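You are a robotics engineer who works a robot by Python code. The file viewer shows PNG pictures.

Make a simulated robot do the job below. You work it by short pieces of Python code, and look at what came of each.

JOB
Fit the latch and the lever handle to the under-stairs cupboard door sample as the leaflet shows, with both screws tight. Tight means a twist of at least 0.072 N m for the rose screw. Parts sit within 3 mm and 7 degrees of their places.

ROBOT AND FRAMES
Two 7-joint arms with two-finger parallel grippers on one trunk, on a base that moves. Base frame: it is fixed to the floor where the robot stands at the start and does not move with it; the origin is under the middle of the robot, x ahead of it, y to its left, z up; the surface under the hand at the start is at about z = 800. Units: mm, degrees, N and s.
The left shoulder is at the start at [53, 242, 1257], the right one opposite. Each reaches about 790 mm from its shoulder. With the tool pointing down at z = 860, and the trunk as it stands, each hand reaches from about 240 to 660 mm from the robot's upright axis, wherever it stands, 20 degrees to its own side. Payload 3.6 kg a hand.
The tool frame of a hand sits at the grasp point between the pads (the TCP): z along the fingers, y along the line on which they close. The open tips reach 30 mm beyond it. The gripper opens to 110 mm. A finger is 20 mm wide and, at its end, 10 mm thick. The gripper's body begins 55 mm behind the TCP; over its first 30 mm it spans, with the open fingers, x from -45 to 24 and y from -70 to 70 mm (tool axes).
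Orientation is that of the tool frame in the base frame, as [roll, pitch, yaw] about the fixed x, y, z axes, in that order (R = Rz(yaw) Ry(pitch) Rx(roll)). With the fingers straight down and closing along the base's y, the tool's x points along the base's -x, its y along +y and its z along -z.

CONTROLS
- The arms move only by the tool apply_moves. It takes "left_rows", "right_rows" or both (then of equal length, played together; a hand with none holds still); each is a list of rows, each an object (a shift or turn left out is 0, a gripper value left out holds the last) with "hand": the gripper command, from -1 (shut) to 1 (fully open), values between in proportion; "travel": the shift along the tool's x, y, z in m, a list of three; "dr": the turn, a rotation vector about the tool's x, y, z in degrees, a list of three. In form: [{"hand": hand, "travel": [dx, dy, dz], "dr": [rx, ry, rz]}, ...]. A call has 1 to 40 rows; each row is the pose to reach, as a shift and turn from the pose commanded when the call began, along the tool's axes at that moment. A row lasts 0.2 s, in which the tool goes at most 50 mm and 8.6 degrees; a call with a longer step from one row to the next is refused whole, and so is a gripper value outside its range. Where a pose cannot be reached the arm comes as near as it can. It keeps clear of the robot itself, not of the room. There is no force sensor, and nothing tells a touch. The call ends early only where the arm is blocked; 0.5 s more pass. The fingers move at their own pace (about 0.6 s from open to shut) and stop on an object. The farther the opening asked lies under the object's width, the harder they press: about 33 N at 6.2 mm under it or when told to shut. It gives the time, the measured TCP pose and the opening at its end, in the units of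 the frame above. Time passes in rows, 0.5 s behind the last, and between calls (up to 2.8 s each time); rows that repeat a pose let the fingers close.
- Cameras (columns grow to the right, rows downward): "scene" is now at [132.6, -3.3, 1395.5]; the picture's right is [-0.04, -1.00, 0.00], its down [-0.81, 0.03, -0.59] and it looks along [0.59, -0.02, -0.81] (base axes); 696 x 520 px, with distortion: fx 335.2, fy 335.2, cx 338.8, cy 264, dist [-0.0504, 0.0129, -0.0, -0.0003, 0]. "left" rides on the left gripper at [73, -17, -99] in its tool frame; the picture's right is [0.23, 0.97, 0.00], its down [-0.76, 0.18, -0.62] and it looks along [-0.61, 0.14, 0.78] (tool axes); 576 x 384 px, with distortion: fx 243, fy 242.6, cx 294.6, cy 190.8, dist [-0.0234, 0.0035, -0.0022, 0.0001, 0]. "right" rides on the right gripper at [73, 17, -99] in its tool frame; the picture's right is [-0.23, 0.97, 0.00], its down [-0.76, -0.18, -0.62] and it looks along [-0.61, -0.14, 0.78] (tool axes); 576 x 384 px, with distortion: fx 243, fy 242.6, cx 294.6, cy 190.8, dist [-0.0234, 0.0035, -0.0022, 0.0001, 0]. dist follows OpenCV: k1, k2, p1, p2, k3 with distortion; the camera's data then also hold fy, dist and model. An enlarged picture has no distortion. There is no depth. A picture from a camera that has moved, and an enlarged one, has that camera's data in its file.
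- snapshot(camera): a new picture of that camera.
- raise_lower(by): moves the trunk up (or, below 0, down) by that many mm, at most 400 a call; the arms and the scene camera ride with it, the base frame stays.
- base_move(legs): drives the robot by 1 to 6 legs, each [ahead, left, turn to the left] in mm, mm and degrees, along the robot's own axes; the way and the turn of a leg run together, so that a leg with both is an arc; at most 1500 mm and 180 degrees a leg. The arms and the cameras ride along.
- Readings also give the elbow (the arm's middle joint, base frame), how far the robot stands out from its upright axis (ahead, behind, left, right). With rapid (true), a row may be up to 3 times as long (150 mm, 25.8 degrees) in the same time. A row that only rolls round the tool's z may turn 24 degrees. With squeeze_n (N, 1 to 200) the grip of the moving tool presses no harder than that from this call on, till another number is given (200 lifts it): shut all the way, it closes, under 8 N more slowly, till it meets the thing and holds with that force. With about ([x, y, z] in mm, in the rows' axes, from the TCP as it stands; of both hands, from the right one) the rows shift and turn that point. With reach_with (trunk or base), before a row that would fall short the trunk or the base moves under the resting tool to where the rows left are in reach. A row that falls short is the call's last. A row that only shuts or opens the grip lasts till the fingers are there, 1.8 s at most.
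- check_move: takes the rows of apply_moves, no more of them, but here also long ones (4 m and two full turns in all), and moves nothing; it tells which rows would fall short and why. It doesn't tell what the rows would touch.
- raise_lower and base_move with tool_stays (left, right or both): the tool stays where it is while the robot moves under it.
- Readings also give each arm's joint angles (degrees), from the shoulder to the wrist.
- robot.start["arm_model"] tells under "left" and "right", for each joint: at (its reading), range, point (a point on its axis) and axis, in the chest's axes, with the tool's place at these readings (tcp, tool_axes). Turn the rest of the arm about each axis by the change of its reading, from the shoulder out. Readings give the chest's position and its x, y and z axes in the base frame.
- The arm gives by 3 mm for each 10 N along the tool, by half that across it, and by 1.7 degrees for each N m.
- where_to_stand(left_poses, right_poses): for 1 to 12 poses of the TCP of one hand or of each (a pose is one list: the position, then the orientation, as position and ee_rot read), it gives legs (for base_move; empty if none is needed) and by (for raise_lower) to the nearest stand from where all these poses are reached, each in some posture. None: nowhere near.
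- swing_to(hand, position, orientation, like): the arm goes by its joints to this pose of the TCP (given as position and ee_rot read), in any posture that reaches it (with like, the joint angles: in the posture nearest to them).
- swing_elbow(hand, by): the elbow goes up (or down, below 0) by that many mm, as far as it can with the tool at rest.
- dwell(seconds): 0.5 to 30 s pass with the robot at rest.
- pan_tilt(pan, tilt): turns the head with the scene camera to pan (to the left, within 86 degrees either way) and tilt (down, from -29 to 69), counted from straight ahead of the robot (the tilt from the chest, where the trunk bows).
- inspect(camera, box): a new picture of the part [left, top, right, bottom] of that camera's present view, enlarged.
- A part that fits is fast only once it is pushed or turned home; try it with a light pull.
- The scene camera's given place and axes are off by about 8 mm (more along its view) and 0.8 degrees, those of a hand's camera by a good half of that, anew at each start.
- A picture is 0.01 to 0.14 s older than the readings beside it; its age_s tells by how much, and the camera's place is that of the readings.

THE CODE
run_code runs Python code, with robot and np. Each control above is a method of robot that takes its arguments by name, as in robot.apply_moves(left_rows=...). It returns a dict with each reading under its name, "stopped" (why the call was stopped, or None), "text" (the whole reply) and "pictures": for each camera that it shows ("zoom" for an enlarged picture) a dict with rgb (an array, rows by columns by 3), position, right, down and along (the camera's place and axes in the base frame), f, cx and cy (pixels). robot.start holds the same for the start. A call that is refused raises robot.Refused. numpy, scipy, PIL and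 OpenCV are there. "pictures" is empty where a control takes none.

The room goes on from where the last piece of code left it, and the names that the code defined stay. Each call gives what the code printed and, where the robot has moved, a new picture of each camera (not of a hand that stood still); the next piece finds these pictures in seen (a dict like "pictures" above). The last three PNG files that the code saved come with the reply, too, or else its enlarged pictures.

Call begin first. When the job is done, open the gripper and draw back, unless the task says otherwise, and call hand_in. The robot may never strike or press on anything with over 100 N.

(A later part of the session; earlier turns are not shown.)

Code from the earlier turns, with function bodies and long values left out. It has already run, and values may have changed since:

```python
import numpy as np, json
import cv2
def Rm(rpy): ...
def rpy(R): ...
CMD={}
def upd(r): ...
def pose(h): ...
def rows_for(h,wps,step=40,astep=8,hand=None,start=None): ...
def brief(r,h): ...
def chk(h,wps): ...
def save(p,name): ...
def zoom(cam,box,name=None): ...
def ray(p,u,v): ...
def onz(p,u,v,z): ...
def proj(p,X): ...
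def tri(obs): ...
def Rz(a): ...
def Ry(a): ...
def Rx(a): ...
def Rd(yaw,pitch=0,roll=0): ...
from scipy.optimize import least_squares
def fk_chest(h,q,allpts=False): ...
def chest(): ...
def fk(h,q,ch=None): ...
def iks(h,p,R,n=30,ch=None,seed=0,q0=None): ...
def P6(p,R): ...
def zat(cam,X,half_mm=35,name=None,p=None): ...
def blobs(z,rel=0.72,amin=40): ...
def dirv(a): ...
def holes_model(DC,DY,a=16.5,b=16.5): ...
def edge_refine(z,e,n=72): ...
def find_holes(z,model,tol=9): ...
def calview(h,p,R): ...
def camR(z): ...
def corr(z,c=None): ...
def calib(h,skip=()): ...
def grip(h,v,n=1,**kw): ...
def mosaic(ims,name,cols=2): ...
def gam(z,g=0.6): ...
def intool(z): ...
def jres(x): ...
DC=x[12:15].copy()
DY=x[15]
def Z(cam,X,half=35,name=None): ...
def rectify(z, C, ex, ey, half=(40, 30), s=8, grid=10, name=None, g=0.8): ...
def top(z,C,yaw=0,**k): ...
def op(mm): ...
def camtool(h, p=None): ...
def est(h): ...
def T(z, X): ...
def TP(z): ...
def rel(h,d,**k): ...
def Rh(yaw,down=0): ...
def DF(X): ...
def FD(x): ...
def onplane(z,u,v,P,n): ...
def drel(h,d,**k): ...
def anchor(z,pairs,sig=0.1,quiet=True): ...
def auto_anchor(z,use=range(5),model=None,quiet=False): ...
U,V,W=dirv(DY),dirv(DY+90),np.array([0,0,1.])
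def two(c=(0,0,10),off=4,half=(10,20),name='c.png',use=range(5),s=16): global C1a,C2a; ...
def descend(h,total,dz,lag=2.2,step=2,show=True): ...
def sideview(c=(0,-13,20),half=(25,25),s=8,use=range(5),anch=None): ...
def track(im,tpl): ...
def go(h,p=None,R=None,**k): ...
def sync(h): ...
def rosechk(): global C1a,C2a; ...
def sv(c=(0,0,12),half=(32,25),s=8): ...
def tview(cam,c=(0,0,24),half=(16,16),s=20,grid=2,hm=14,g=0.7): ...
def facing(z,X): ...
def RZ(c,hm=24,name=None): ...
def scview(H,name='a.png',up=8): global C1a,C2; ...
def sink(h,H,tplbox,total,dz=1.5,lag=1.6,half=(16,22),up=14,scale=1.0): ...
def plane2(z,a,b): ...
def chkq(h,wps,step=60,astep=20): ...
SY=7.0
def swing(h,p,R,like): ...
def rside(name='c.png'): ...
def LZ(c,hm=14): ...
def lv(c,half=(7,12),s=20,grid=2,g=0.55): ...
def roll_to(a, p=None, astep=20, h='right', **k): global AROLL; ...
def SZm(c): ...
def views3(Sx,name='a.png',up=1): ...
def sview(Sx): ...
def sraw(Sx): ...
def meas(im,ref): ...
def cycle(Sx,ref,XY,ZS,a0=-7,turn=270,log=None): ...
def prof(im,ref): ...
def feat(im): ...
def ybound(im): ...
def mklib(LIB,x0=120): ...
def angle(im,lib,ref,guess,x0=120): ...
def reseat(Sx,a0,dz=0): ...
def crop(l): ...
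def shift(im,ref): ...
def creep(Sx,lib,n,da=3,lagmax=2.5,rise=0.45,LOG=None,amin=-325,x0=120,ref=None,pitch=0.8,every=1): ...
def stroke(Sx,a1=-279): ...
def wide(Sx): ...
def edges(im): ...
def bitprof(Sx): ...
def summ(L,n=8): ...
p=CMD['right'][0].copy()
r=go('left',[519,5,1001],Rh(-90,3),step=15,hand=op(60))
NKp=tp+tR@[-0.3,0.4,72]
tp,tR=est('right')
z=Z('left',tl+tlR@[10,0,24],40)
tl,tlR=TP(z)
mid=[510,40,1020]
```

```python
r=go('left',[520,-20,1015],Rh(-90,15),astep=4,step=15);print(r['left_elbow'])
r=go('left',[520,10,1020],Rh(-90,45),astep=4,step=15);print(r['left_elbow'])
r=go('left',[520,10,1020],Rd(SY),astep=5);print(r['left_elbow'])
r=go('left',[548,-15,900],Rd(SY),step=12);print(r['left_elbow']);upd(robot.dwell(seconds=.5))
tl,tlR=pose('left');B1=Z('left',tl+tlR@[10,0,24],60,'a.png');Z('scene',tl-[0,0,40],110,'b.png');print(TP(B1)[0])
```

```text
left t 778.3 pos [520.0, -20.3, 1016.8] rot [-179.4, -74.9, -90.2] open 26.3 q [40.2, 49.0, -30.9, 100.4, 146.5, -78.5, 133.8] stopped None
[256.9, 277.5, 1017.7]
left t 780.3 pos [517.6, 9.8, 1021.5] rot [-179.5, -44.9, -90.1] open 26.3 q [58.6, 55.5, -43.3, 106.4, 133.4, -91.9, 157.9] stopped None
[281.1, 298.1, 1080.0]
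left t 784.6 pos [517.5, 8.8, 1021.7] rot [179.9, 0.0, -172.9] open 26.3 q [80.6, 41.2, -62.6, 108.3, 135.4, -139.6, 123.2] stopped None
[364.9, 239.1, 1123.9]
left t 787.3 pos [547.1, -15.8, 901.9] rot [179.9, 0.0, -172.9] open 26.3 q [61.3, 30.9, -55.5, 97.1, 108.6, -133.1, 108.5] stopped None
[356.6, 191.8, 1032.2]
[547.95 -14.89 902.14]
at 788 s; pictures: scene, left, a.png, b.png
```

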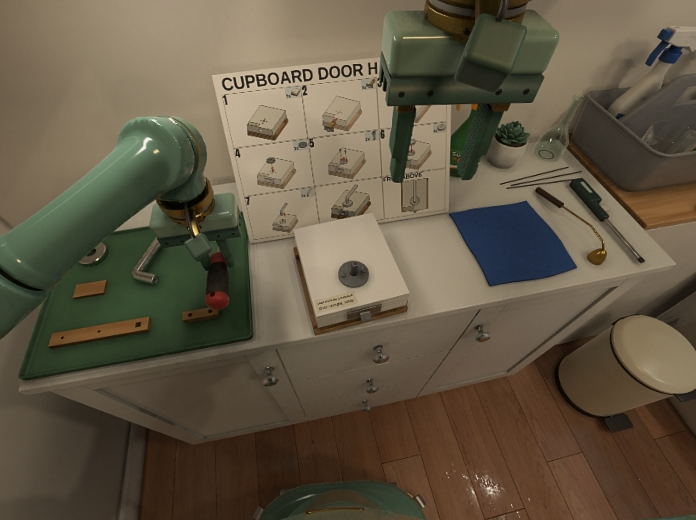

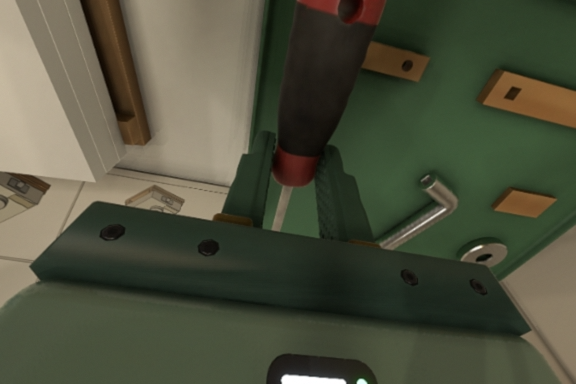

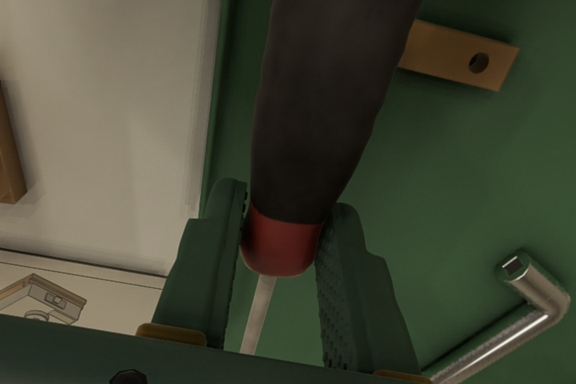

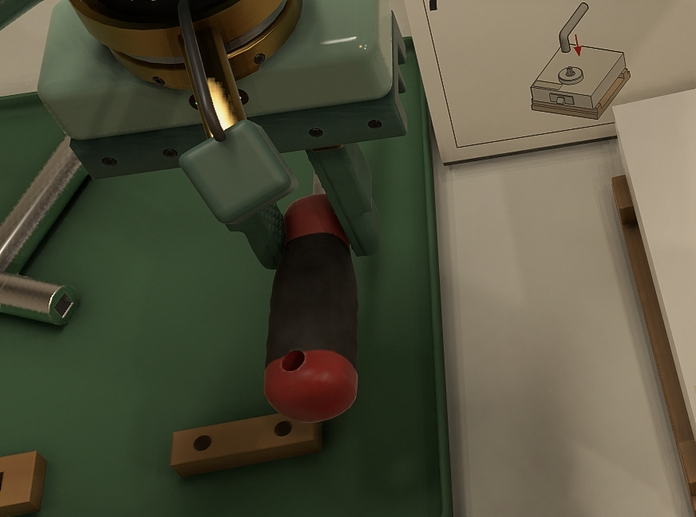

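```python
go('left',[551.5,-16.0,852],step=6)
print(descend('left',15,1.5,lag=2.2,step=1.5))
Z('scene',[540,-17,825],90,'a.png')
```

```text
left t 789.9 pos [551.9, -16.2, 851.5] rot [-180.0, -0.1, -172.9] open 26.3 q [54.3, 28.0, -52.6, 92.4, 97.2, -127.4, 99.8] stopped None
cmd [ 82.84 206.58 -19.53] meas [ 82.84 205.14 -19.43] lag 0.6 open 26.3
cmd [ 82.84 206.58 -21.03] meas [ 82.4  205.96 -20.63] lag 0.9 open 26.3
cmd [ 82.84 206.58 -22.53] meas [ 81.98 205.43 -22.83] lag 0.2 open 26.3
cmd [ 82.84 206.58 -24.03] meas [ 83.26 205.67 -23.83] lag 0.7 open 26.3
cmd [ 82.84 206.58 -25.53] meas [ 83.45 205.62 -26.23] lag -0.2 open 26.3
cmd [ 82.84 206.58 -27.03] meas [ 84.43 205.41 -25.93] lag 1.6 open 26.3
cmd [ 82.84 206.58 -28.53] meas [ 81.99 205.94 -27.23] lag 1.8 open 26.3
cmd [ 82.84 206.58 -30.03] meas [ 82.38 205.86 -27.63] lag 2.9 open 26.3
True
at 795 s; pictures: scene, left, a.png
```

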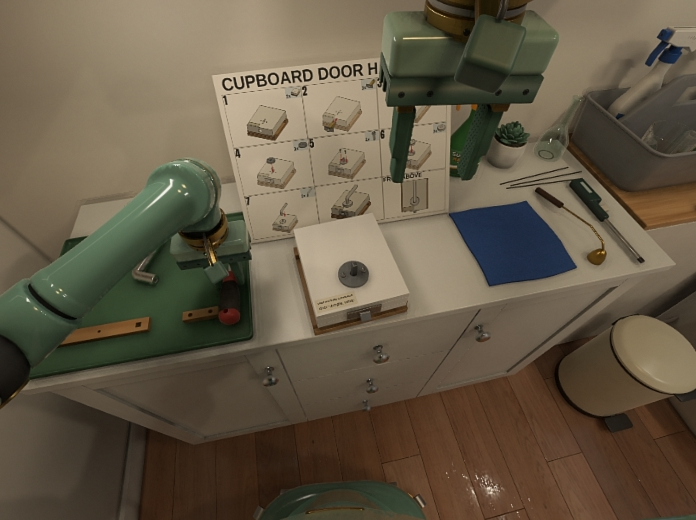

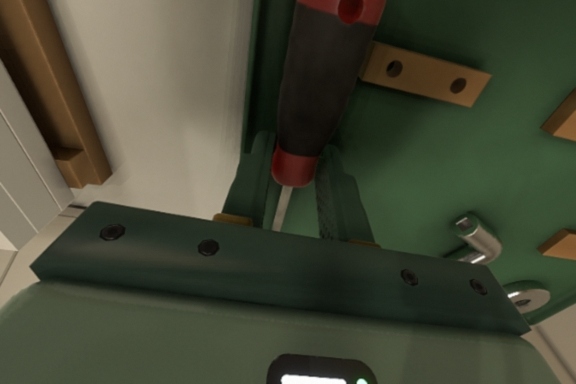

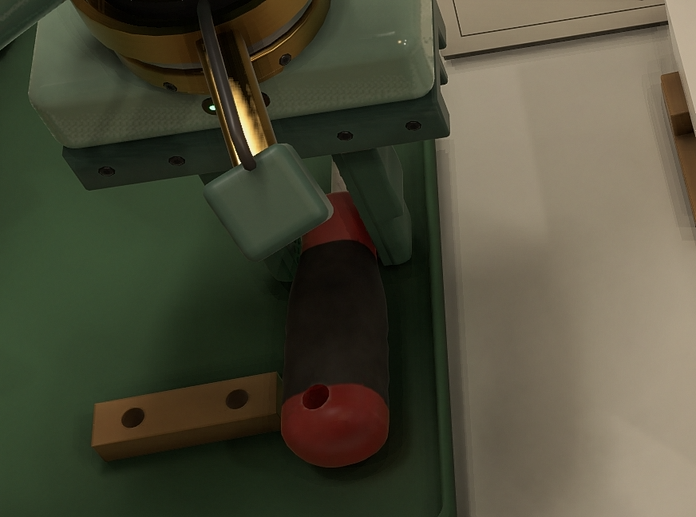

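```python
rel('left',[0,0,2],step=1.5,quiet=True)
grip('left',op(32));upd(robot.dwell(seconds=.5))
rel('left',[0,0,35],step=4,quiet=True)
go('left',[540,30,960],Rd(SY),step=15,hand=op(90),quiet=True)
r=upd(robot.swing_elbow(hand='left',by=130));brief(r,'left');print(r['left_elbow']);sync('left')
CV=np.array([612,282,815.])
r=go('left',[600,270,920],Rd(8.5),step=20);print(r['left_elbow']);upd(robot.dwell(seconds=.5))
A1=Z('left',CV,45,'a.png')
r=go('left',[600,270,920],Rd(85),step=20);print(r['left_elbow']);upd(robot.dwell(seconds=.5))
A2=Z('left',CV,45,'b.png')
```

```text
left opening 32.2 None
left t 802.4 pos [541.2, 29.4, 959.8] rot [179.9, -0.1, -173.0] open 90.1 q [102.6, 44.8, -103.0, 102.6, 119.8, -95.6, 93.3] stopped None
[360.1, 251.7, 1202.0]
left t 805.6 pos [597.6, 270.0, 922.3] rot [-179.8, -0.1, -171.5] open 90.1 q [93.8, 57.0, -97.8, 68.3, 120.4, -93.6, 47.7] stopped None
[314.6, 296.9, 1172.2]
left t 808.4 pos [598.6, 271.1, 920.7] rot [-180.0, -0.2, -94.5] open 90.1 q [100.6, 56.3, -108.5, 68.5, 123.9, -89.2, 122.7] stopped None
[317.8, 297.7, 1182.8]
at 809 s; pictures: scene, left, a.png, b.png
```

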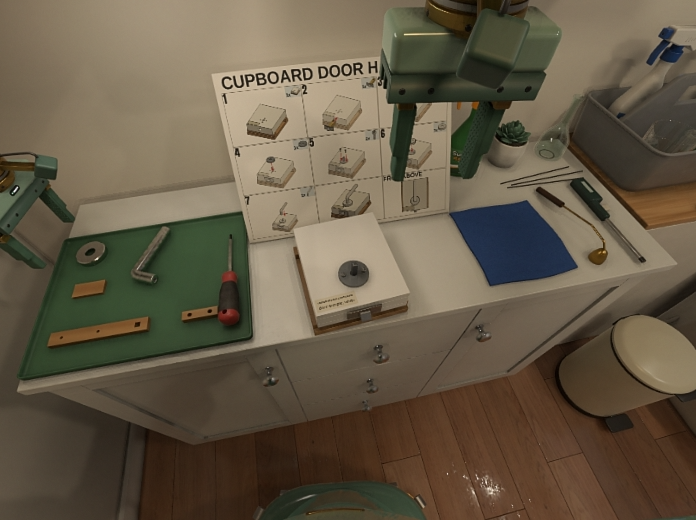

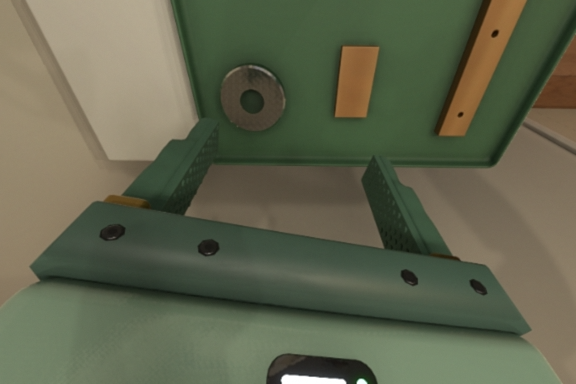

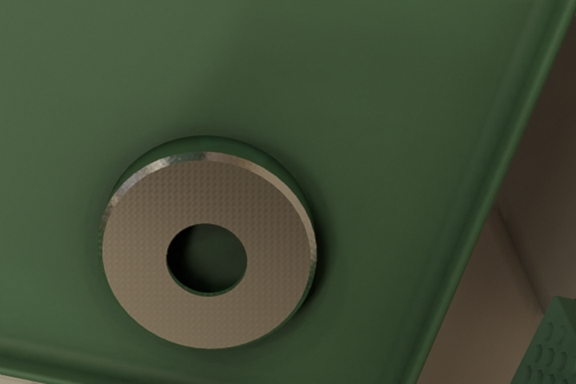

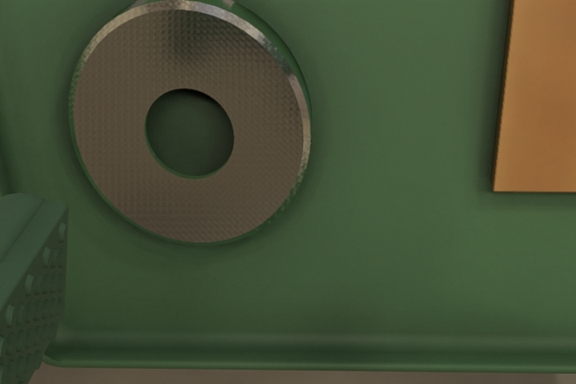

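```python
CV,e=tri([(A1,206.5,260),(A2,190,134)]);print(CV,e)
mosaic([top(A1,CV,8.5,half=(36,36),s=8,grid=5),top(A2,CV,8.5,half=(36,36),s=8,grid=5)],'a.png')
for yaw,c in((DY+75,[-25,-150,40]),):
    print([np.round(q) for q in iks('right',FD(c),Rh(yaw,5),n=14)])
    chkq('right',[([480,-400,1050],Rd(0)),([480,-400,1030],Rh(yaw,45)),([490,-400,980],Rh(yaw,15)),(FD(c),Rh(yaw,5))])
go('right',[480,-400,1050],Rd(0),step=25,hand=1,quiet=True)
r=go('right',[490,-400,1030],Rh(DY+75,45));print(r['right_elbow'])
r=go('right',[500,-400,980],Rh(DY+75,15),step=20,astep=5);print(r['right_elbow'])
r=go('right',FD([-25,-150,40]),Rh(DY+75,5),step=15,astep=5);print(r['right_elbow'])
```

```text
[634.9  270.29 817.81] [0.49, 0.49]
[array([  57.,   56.,  -77.,   82.,  -31.,   71., -136.]), array([  98.,   -4.,  147.,   82.,  -10., -158.,   82.]), array([  25.,   33.,  -14.,   82.,  -89.,   96., -116.]), array([  35.,   47.,  -40.,   82.,  -61.,   80., -121.]), array([  24.,   21.,    1.,   82.,  143., -113.,  135.])]
13 every row is in reach
right t 813.5 pos [491.0, -400.3, 1032.6] rot [-179.8, -45.1, 87.1] open 109.8 q [94.0, 69.9, -88.3, 114.0, -75.8, 67.6, -72.6] stopped None
[259.5, -715.1, 1176.6]
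right t 815.2 pos [497.4, -400.2, 983.2] rot [-179.7, -75.0, 86.8] open 109.8 q [69.3, 69.1, -82.0, 101.4, -36.4, 59.9, -115.6] stopped None
[242.1, -710.2, 1122.2]
right t 816.6 pos [523.6, -387.7, 912.2] rot [178.3, -85.2, 89.2] open 109.8 q [57.4, 56.0, -78.5, 82.1, -30.2, 70.6, -136.2] stopped None
[277.0, -676.3, 1061.1]
at 817 s; pictures: scene, right, a.png
```

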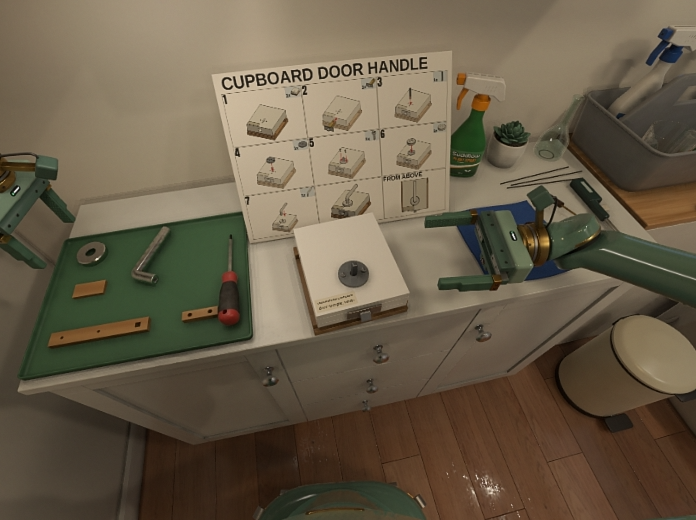

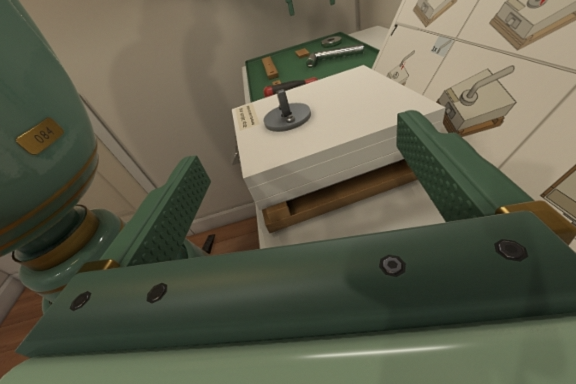

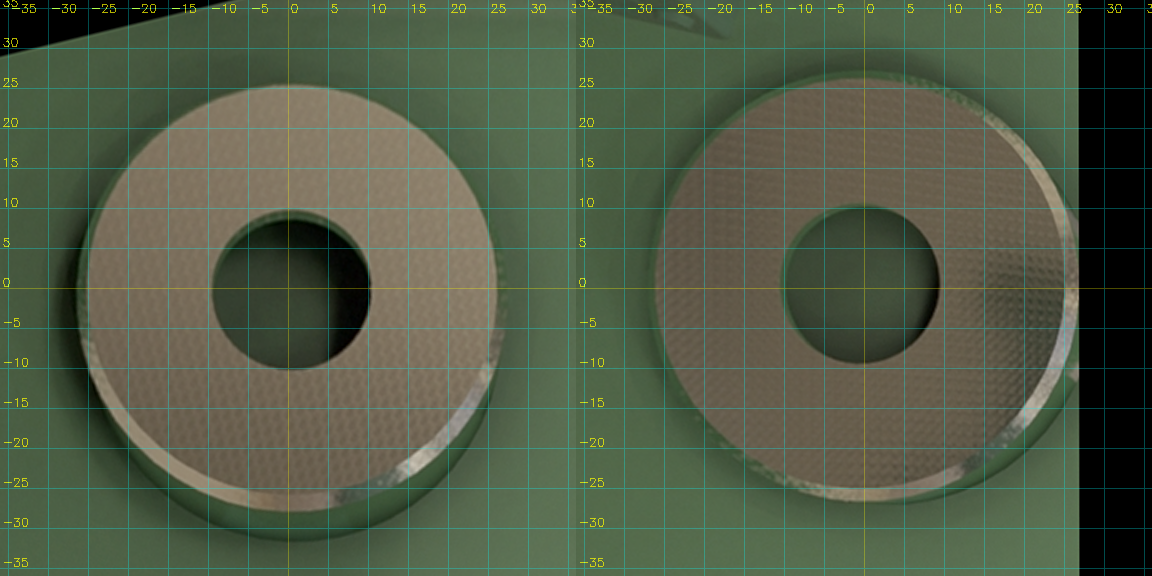

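```python
go('left',[CV[0],CV[1],900],Rd(8.5),step=12,hand=op(68),quiet=True)
go('left',[CV[0],CV[1],855],step=6);upd(robot.dwell(seconds=.5))
B1=Z('left',CV,34);tp,tR=TP(B1);print(tp,rpy(tR))
top(B1,CV,8.5,half=(36,36),s=9,grid=5,name='a.png');
```

```text
left t 821.2 pos [632.5, 271.1, 855.5] rot [-179.9, 0.1, -171.4] open 68.0 q [84.7, 45.0, -95.1, 47.1, 118.2, -86.3, 35.7] stopped None
[631.9  270.78 855.99] [-179.8     0.15 -171.3 ]
at 822 s; pictures: scene, left, a.png
```

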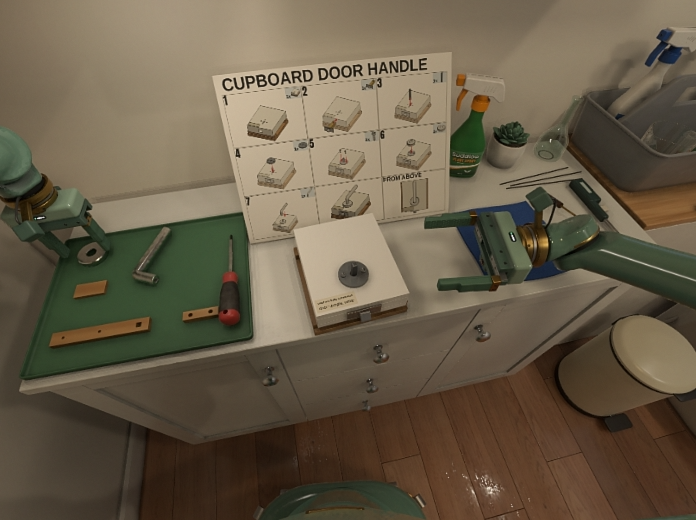

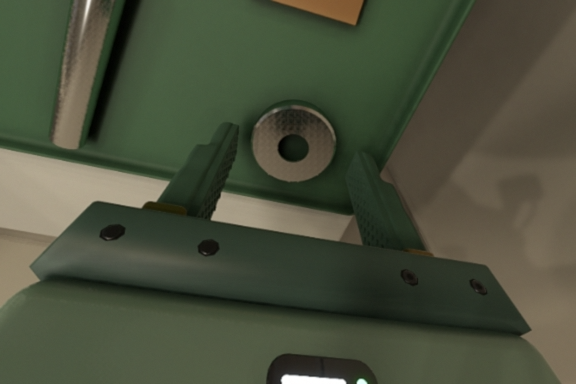

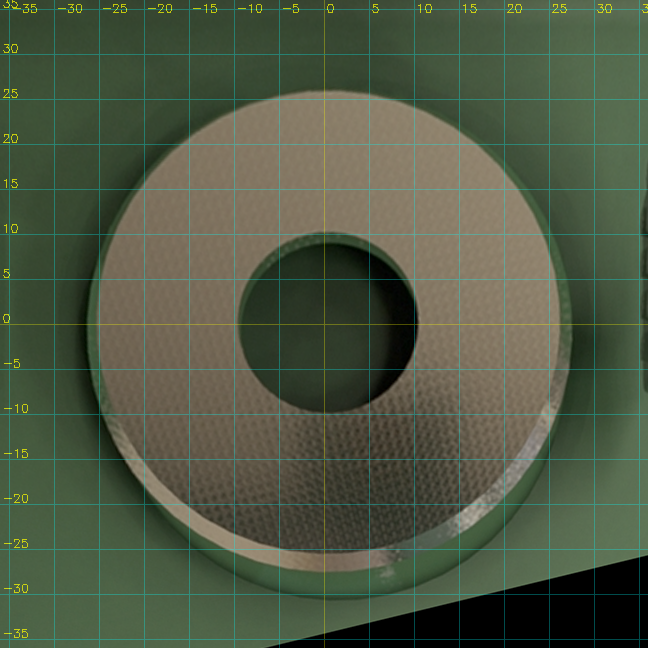

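```python
rel('left',[3.2,-0.9,-18.2],step=3,quiet=True)
grip('left',-1,squeeze_n=33);upd(robot.dwell(seconds=.5))
a,z=tview('left',(0,0,20),half=(34,32),s=8,grid=5,hm=34);print(TP(z)[0],pose('left')[0])
rel('left',[0,0,20],step=4,quiet=True)
go('left',[590,230,980],step=15,quiet=True)
go('left',FD([0,0,110]),Rd(DY),step=25,quiet=True)
go('left',FD([0,0,70]),step=6);upd(robot.dwell(seconds=.5))
b,z=tview('left',(0,0,20),half=(34,32),s=8,grid=5,hm=34);mosaic([a,b],'c.png')
C1=Z('right',FD([0,0,22]),36,'a.png');C2=Z('left',FD([0,0,15]),45,'b.png');print(DF(TP(C2)[0]))
```

```text
left opening 53.7 None
[635.85 268.88 838.04] [636.3 270.8 839.2]
left t 834.8 pos [515.3, -235.8, 941.0] rot [-179.6, 0.0, -167.6] open 53.7 q [102.6, 2.0, -105.9, 82.9, 122.5, -88.9, 118.0] stopped None
[ 0.23 -0.36 70.45]
at 835 s; pictures: scene, left, c.png, a.png, b.png
```

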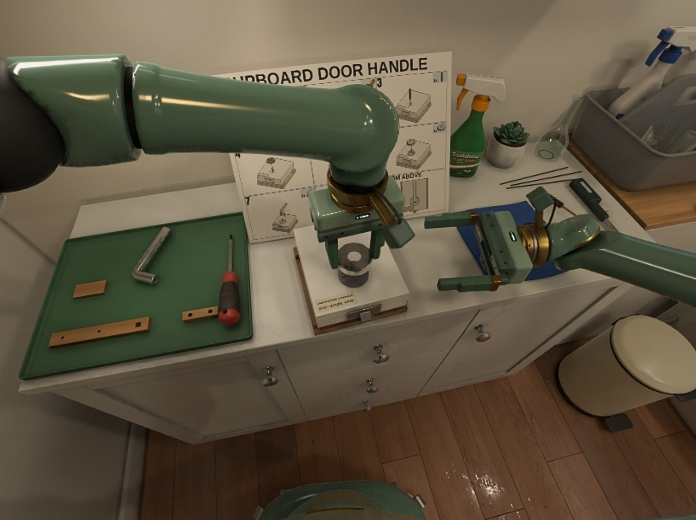

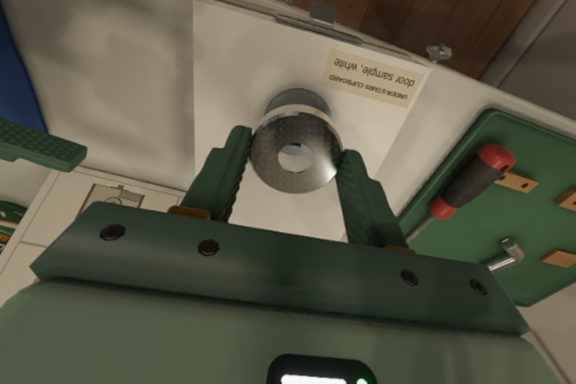

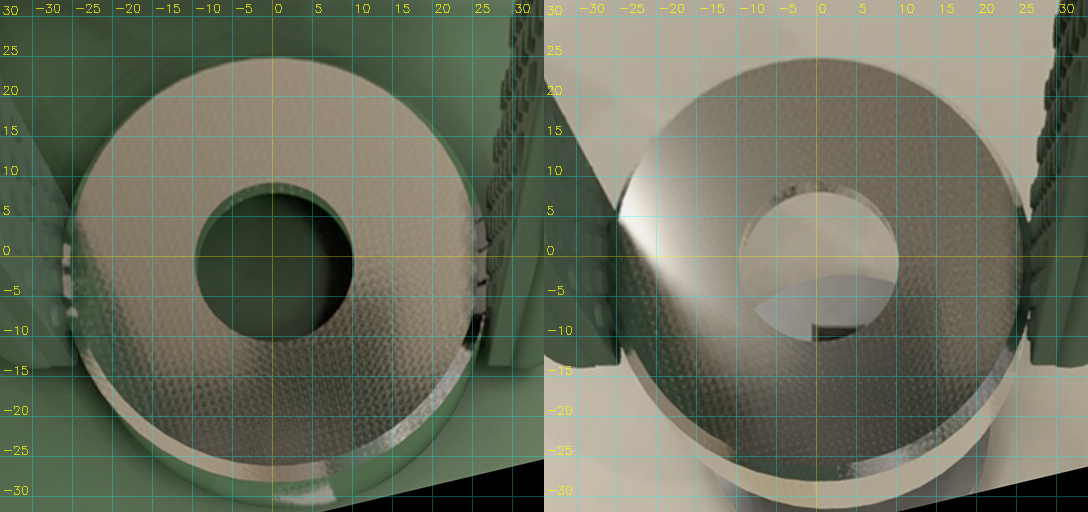

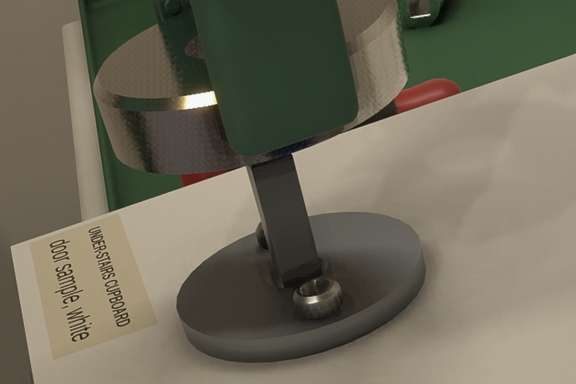

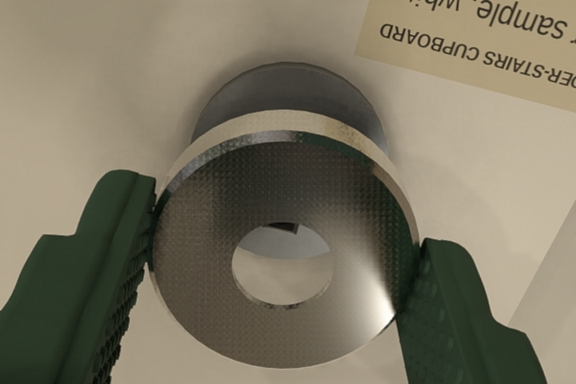

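```python
def circ_fit(z,zlev,C,R0,ang,win=2.0,sign=0):
    from scipy.ndimage import map_coordinates
    g=cv2.GaussianBlur(cv2.cvtColor(z['rgb'],cv2.COLOR_RGB2GRAY).astype(np.float32),(0,0),0.8);P=[]
    for a in ang:
        s=np.arange(R0-win,R0+win,0.05);X=np.array([FD([C[0]+t*np.cos(np.radians(a)),C[1]+t*np.sin(np.radians(a)),zlev]) for t in s])
        uv=np.array([proj(z,x) for x in X]);v=map_coordinates(g,[uv[:,1],uv[:,0]],order=1);d=np.gradient(v)
        d=np.abs(d) if sign==0 else d*sign
        P.append(DF(X[np.argmax(d)])[:2])
    P=np.array(P);s=least_squares(lambda c:np.linalg.norm(P-c,axis=1)-R0,np.array(C[:2],float),loss='soft_l1',f_scale=0.1)
    return s.x,np.std(s.fun)
print(circ_fit(C2,0,[0,0],25,np.arange(125,236,4),sign=1))
c,_=circ_fit(C2,0,[0,0],25,np.arange(125,236,4),sign=1)
C2a=dict(C2);C2a['position']=C2['position']-Rz(DY)@np.r_[c,0]
tp,tR=TP(C2a);print('cover',DF(tp+tR@[0.7,-0.3,20]))
LAB=onz(C2a,354,54,DC[2]);print('label corner',DF(LAB))
mosaic([top(C2a,FD([0,0,0]),DY,half=(35,35),s=8,grid=5),rectify(C1,FD([0,0,25]),facing(C1,DC),W,half=(35,35),s=8,grid=5)],'a.png');print(Rz(-DY)@facing(C1,DC))
```

```text
(array([-0.59, -0.22]), np.float64(0.06024817386054163))
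cover [ 0.12 -0.57 50.45]
label corner [-29.39   8.53   0.  ]
[ 0.99 -0.14  0.  ]
at 835 s; pictures: a.png
```

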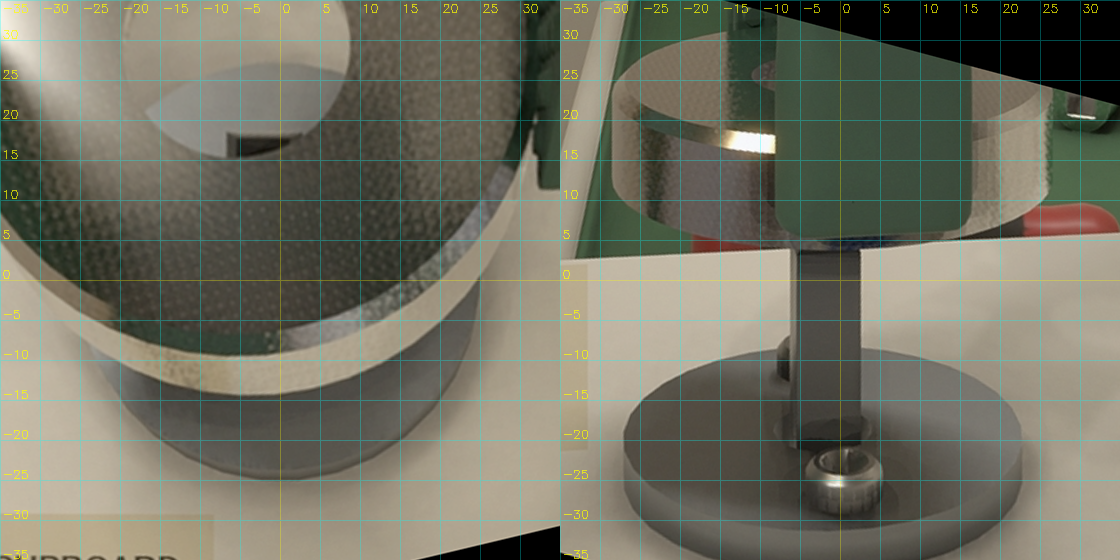

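```python
drel('left',[-0.8,0.5,-12],step=3,quiet=True);drel('left',[0,0,-18],step=3,quiet=True);upd(robot.dwell(seconds=.5))
def covchk():
    global C1,C2
    C1=Z('right',FD([0,0,12]),32);C2=Z('left',FD([-5,0,10]),38,'b.png')
    a=rectify(C1,FD([0,0,12]),facing(C1,DC),W,half=(34,26),s=10,grid=2)
    b=top(C2,LAB,DY,half=(6,26),s=10,grid=2)
    mosaic([a,b],'a.png');tp,tR=TP(C2);print('cover (unanchored)',DF(tp+tR@[0.7,-0.3,20]),DF(CMD['left'][0]))
    z=Z('scene',FD([0,0,10]),36);rectify(z,FD([0,0,8]),facing(z,DC),W,half=(45,40),s=8,grid=5,name='c.png')
covchk()
```

```text
cover (unanchored) [-2.89  1.18 20.32] [-0.8  0.5 40. ]
at 839 s; pictures: scene, left, b.png, a.png, c.png
```

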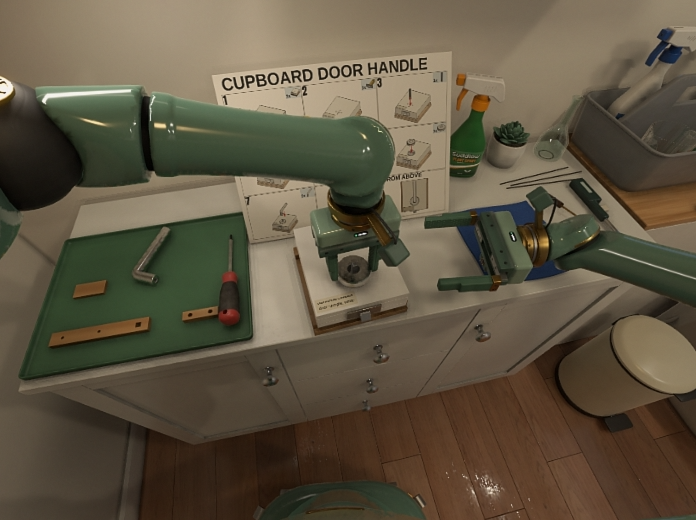

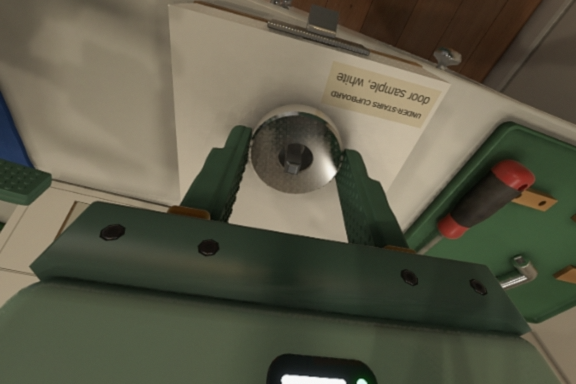

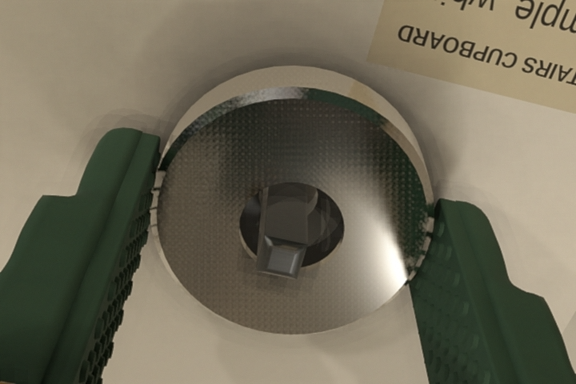

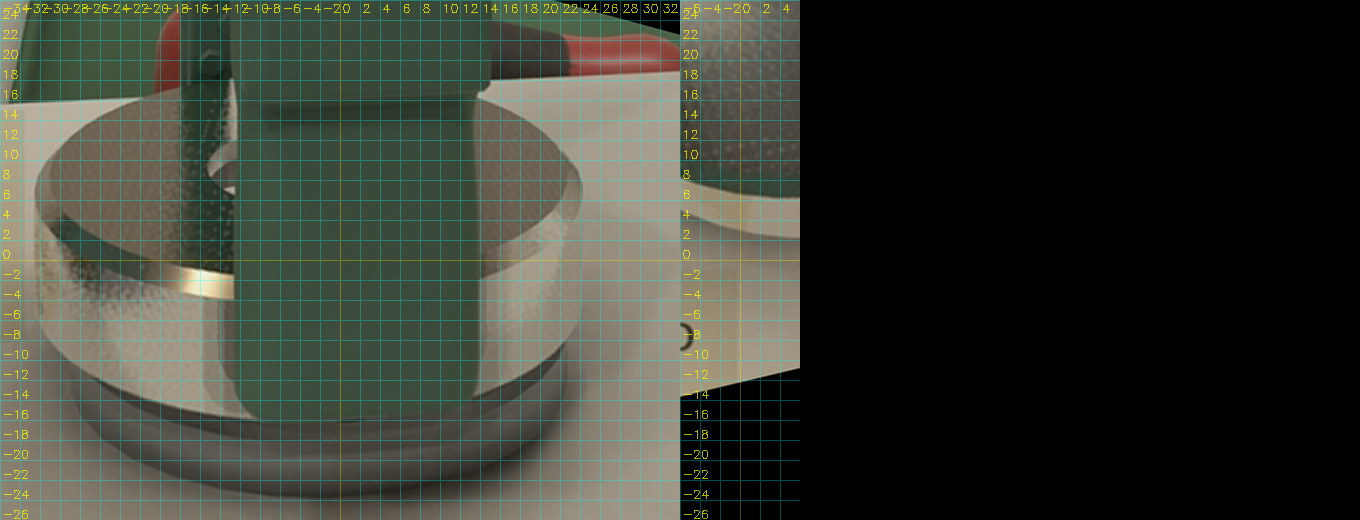

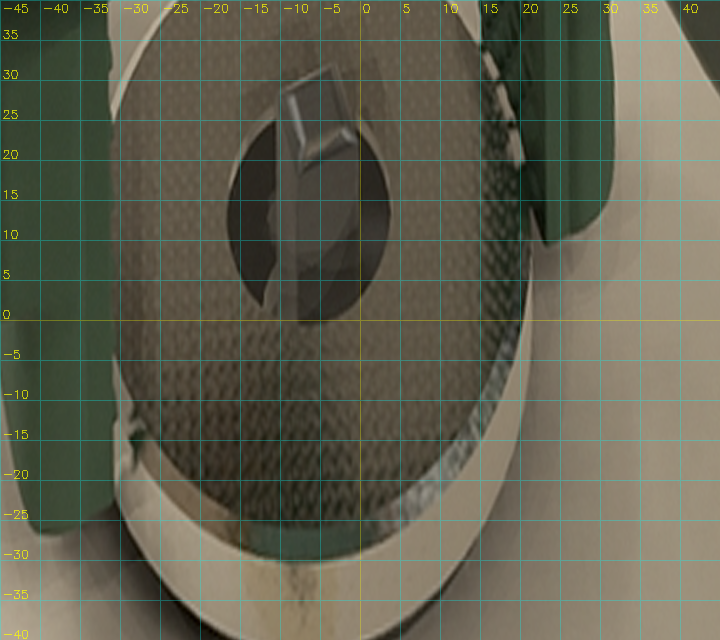

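```python
d=onz(C2,366,62,DC[2])-LAB;tp,tR=TP(C2);print('cover',DF(tp+tR@[0.7,-0.3,20]-d))
drel('left',[0.8,-0.8,-1.5],step=1,quiet=True);upd(robot.dwell(seconds=.5));covchk()
```

```text
cover [-2.09  0.66 20.32]
cover (unanchored) [-2.14 -0.76 19.34] [-0.  -0.3 38.5]
at 840 s; pictures: scene, b.png, a.png, c.png
```

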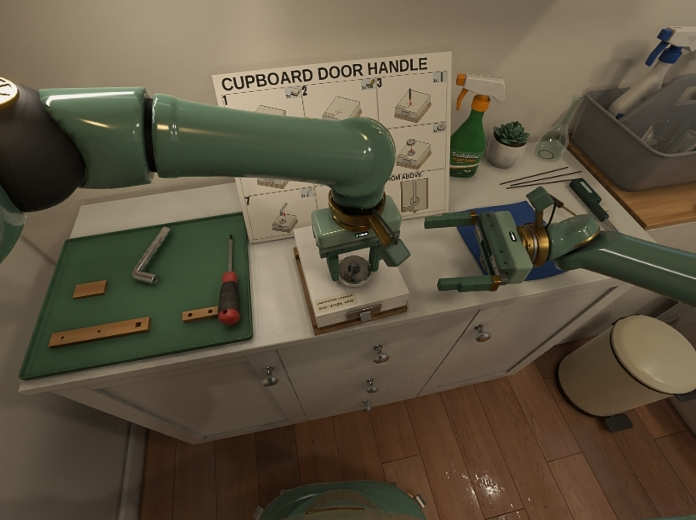

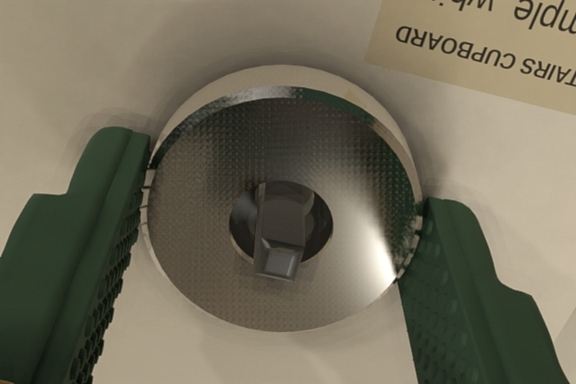

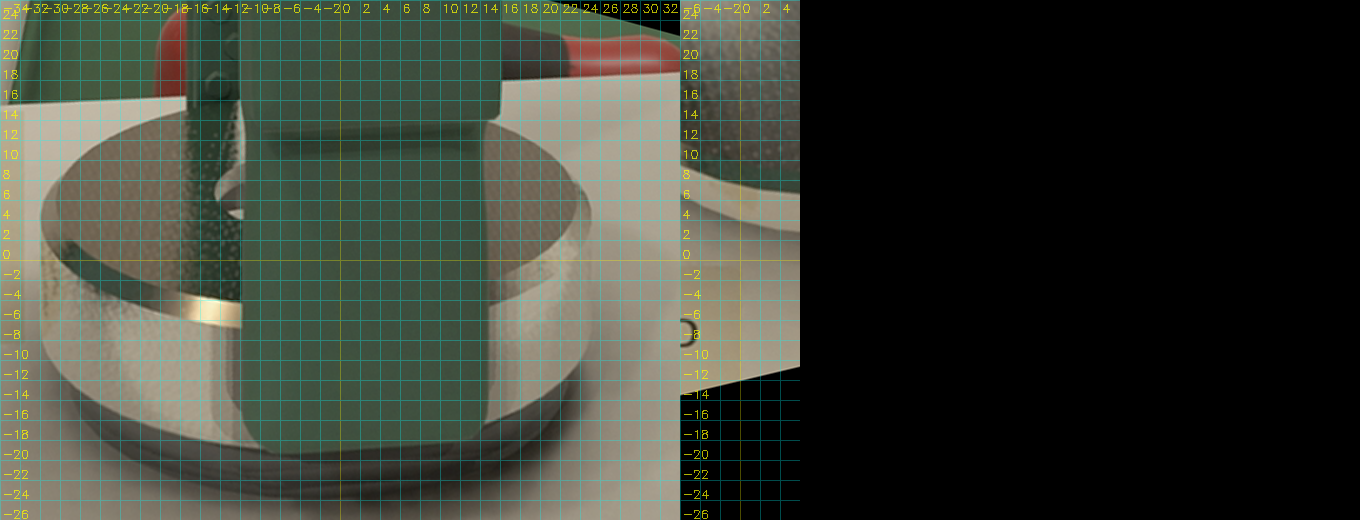

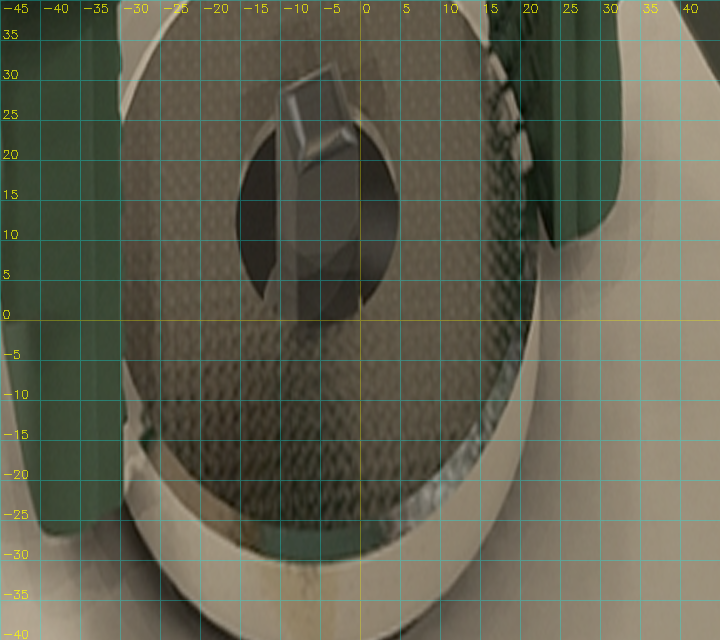

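```python
drel('left',[0.15,0.2,0],step=1,quiet=True)
def cim():
    z=Z('right',FD([0,0,12]),32);return rectify(z,FD([0,0,10]),facing(z,DC),W,half=(34,26),s=10,grid=0)
im0=cim();tpl=im0[120:380,25:230];l0,_=track(im0,tpl);z0=CMD['left'][0][2];ims=[im0]
for i in range(9):
    rel('left',[0,0,-1.5],step=1.5,quiet=True);im=cim();l,m=track(im,tpl);moved=(l-l0)[1]/10;ims.append(im)
    print(DF(CMD['left'][0]),DF(pose('left')[0]),'cmd',z0-CMD['left'][0][2],'moved',round(moved,1),(l-l0)[0]/10,round(m,2))
    if z0-CMD['left'][0][2]-moved>4: break
mosaic([ims[0],ims[-1]],'a.png');Z('left',FD([-5,0,8]),38,'b.png');
```

```text
[ 0.15 -0.1  37.  ] [-0.58  0.25 39.27] cmd 1.5 moved 1.8 -0.8 0.98
[ 0.15 -0.1  35.5 ] [-0.4   0.11 39.17] cmd 3.0 moved 4.0 -0.4 0.98
[ 0.15 -0.1  34.  ] [-0.41 -0.4  35.17] cmd 4.5 moved 6.7 -0.8 0.95
[ 0.15 -0.1  32.5 ] [-0.95 -0.48 34.67] cmd 6.0 moved 7.3 -1.2 0.94
[ 0.15 -0.1  31.  ] [-1.7  -1.14 35.87] cmd 7.5 moved 8.5 -0.9 0.93
[ 0.15 -0.1  29.5 ] [-1.64 -0.84 35.57] cmd 9.0 moved 8.9 -0.9 0.91
[ 0.15 -0.1  28.  ] [-1.66 -0.94 35.57] cmd 10.5 moved 9.0 -0.8 0.9
[ 0.15 -0.1  26.5 ] [-1.74 -0.82 35.57] cmd 12.0 moved 9.2 0.0 0.91
[ 0.15 -0.1  25.  ] [-1.76 -0.92 35.47] cmd 13.5 moved 9.1 -0.1 0.91
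at 845 s; pictures: scene, left, a.png, b.png
```

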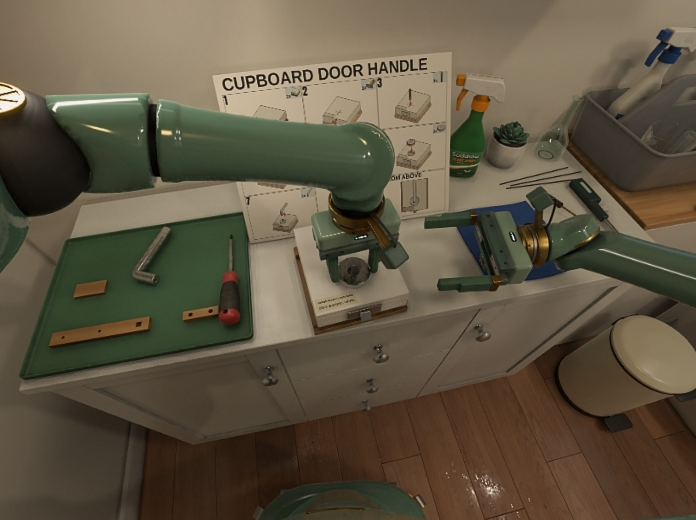

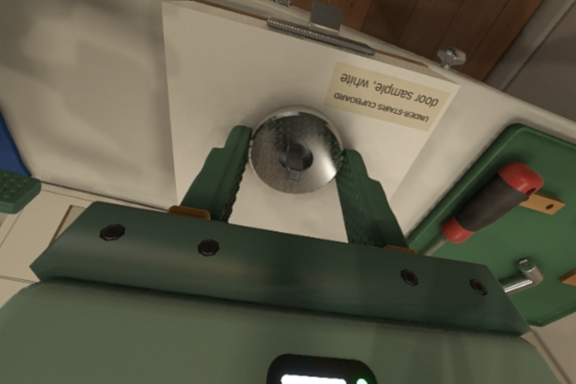

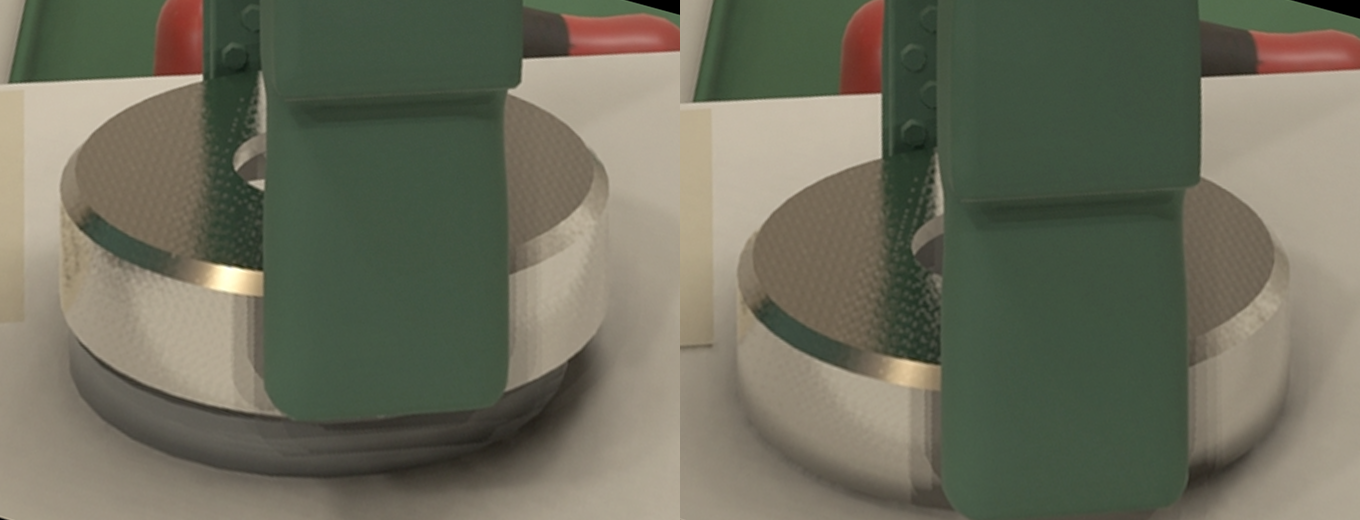

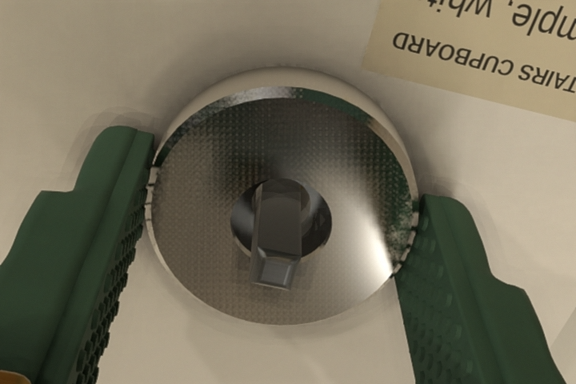

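```python
def cim2():
    z=Z('right',FD([0,0,10]),36);return rectify(z,FD([0,0,8]),facing(z,DC),W,half=(44,26),s=10,grid=0)
i0=cim2();tb=i0[60:360,0:110];tc_=i0[150:400,150:330];b0=track(i0,tb)[0];c0=track(i0,tc_)[0]
for zc in(29,31.5,33,34.5):
    p=CMD['left'][0].copy();p[2]=DC[2]+zc;go('left',p,step=1.5,quiet=True);im=cim2()
    r=cv2.matchTemplate(cv2.cvtColor(im,cv2.COLOR_RGB2GRAY),cv2.cvtColor(i0[60:360,40:125],cv2.COLOR_RGB2GRAY),cv2.TM_CCOEFF_NORMED);lb=np.array(cv2.minMaxLoc(r)[3])-[40,60]
    print(zc,DF(pose('left')[0]),'cover rise',-((track(im,tc_)[0]-c0)-lb)[1]/10,lb)
mosaic([i0,im],'a.png',1)
```

```text
29 [-1.66 -0.94 35.47] cover rise 0.0 [1 1]
31.5 [-1.64 -0.84 35.47] cover rise 0.1 [ -3 -10]
33 [-1.66 -0.94 35.47] cover rise 0.1 [ -2 -10]
34.5 [-1.64 -0.84 35.47] cover rise 0.1 [ -1 -10]
at 847 s; pictures: scene, a.png
```

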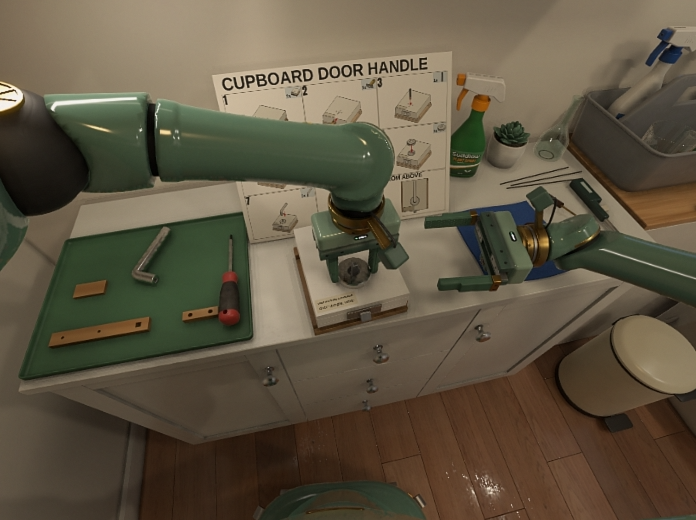

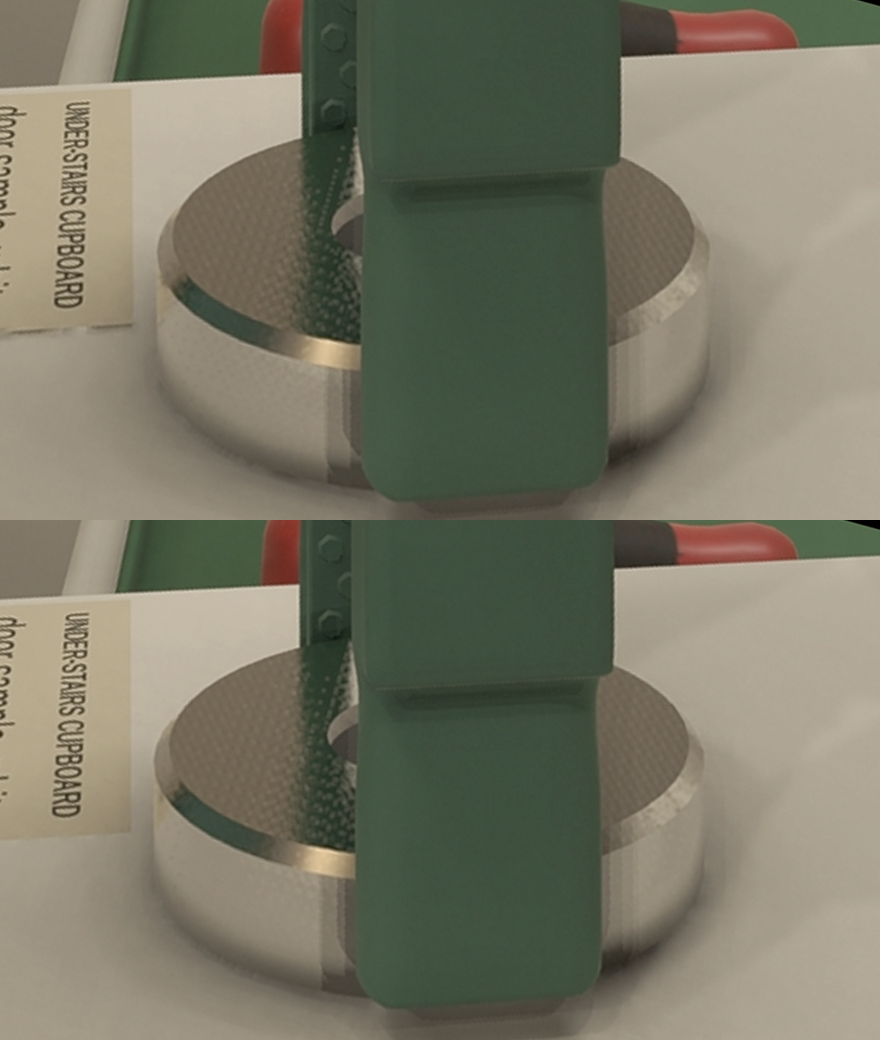

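```python
for zc in(35.7,37):
    p=CMD['left'][0].copy();p[2]=DC[2]+zc;go('left',p,step=1.5,quiet=True);im=cim2()
    r=cv2.matchTemplate(cv2.cvtColor(im,cv2.COLOR_RGB2GRAY),cv2.cvtColor(i0[60:360,40:125],cv2.COLOR_RGB2GRAY),cv2.TM_CCOEFF_NORMED);lb=np.array(cv2.minMaxLoc(r)[3])-[40,60]
    print(zc,DF(pose('left')[0]),'cover rise',-((track(im,tc_)[0]-c0)-lb)[1]/10,lb)
p[2]=DC[2]+33;go('left',p,step=2,quiet=True)
grip('left',op(75));upd(robot.dwell(seconds=.5));print(DF(est('left')[0]))
rel('left',[0,0,45],step=6,quiet=True);upd(robot.dwell(seconds=.5))
C1=Z('right',FD([0,0,12]),34,'a.png');C2=Z('left',FD([-5,0,10]),38,'b.png')
rectify(C1,FD([0,0,12]),facing(C1,DC),W,half=(36,28),s=12,grid=2,name='c.png');
```

```text
35.7 [-0.29  0.19 36.97] cover rise 3.4 [-3 -9]
37 [ 1.65 -0.34 39.67] cover rise 5.3 [-3 -8]
left opening 74.7 None
[-0.01 -0.   34.42]
at 852 s; pictures: scene, left, a.png, b.png, c.png
```

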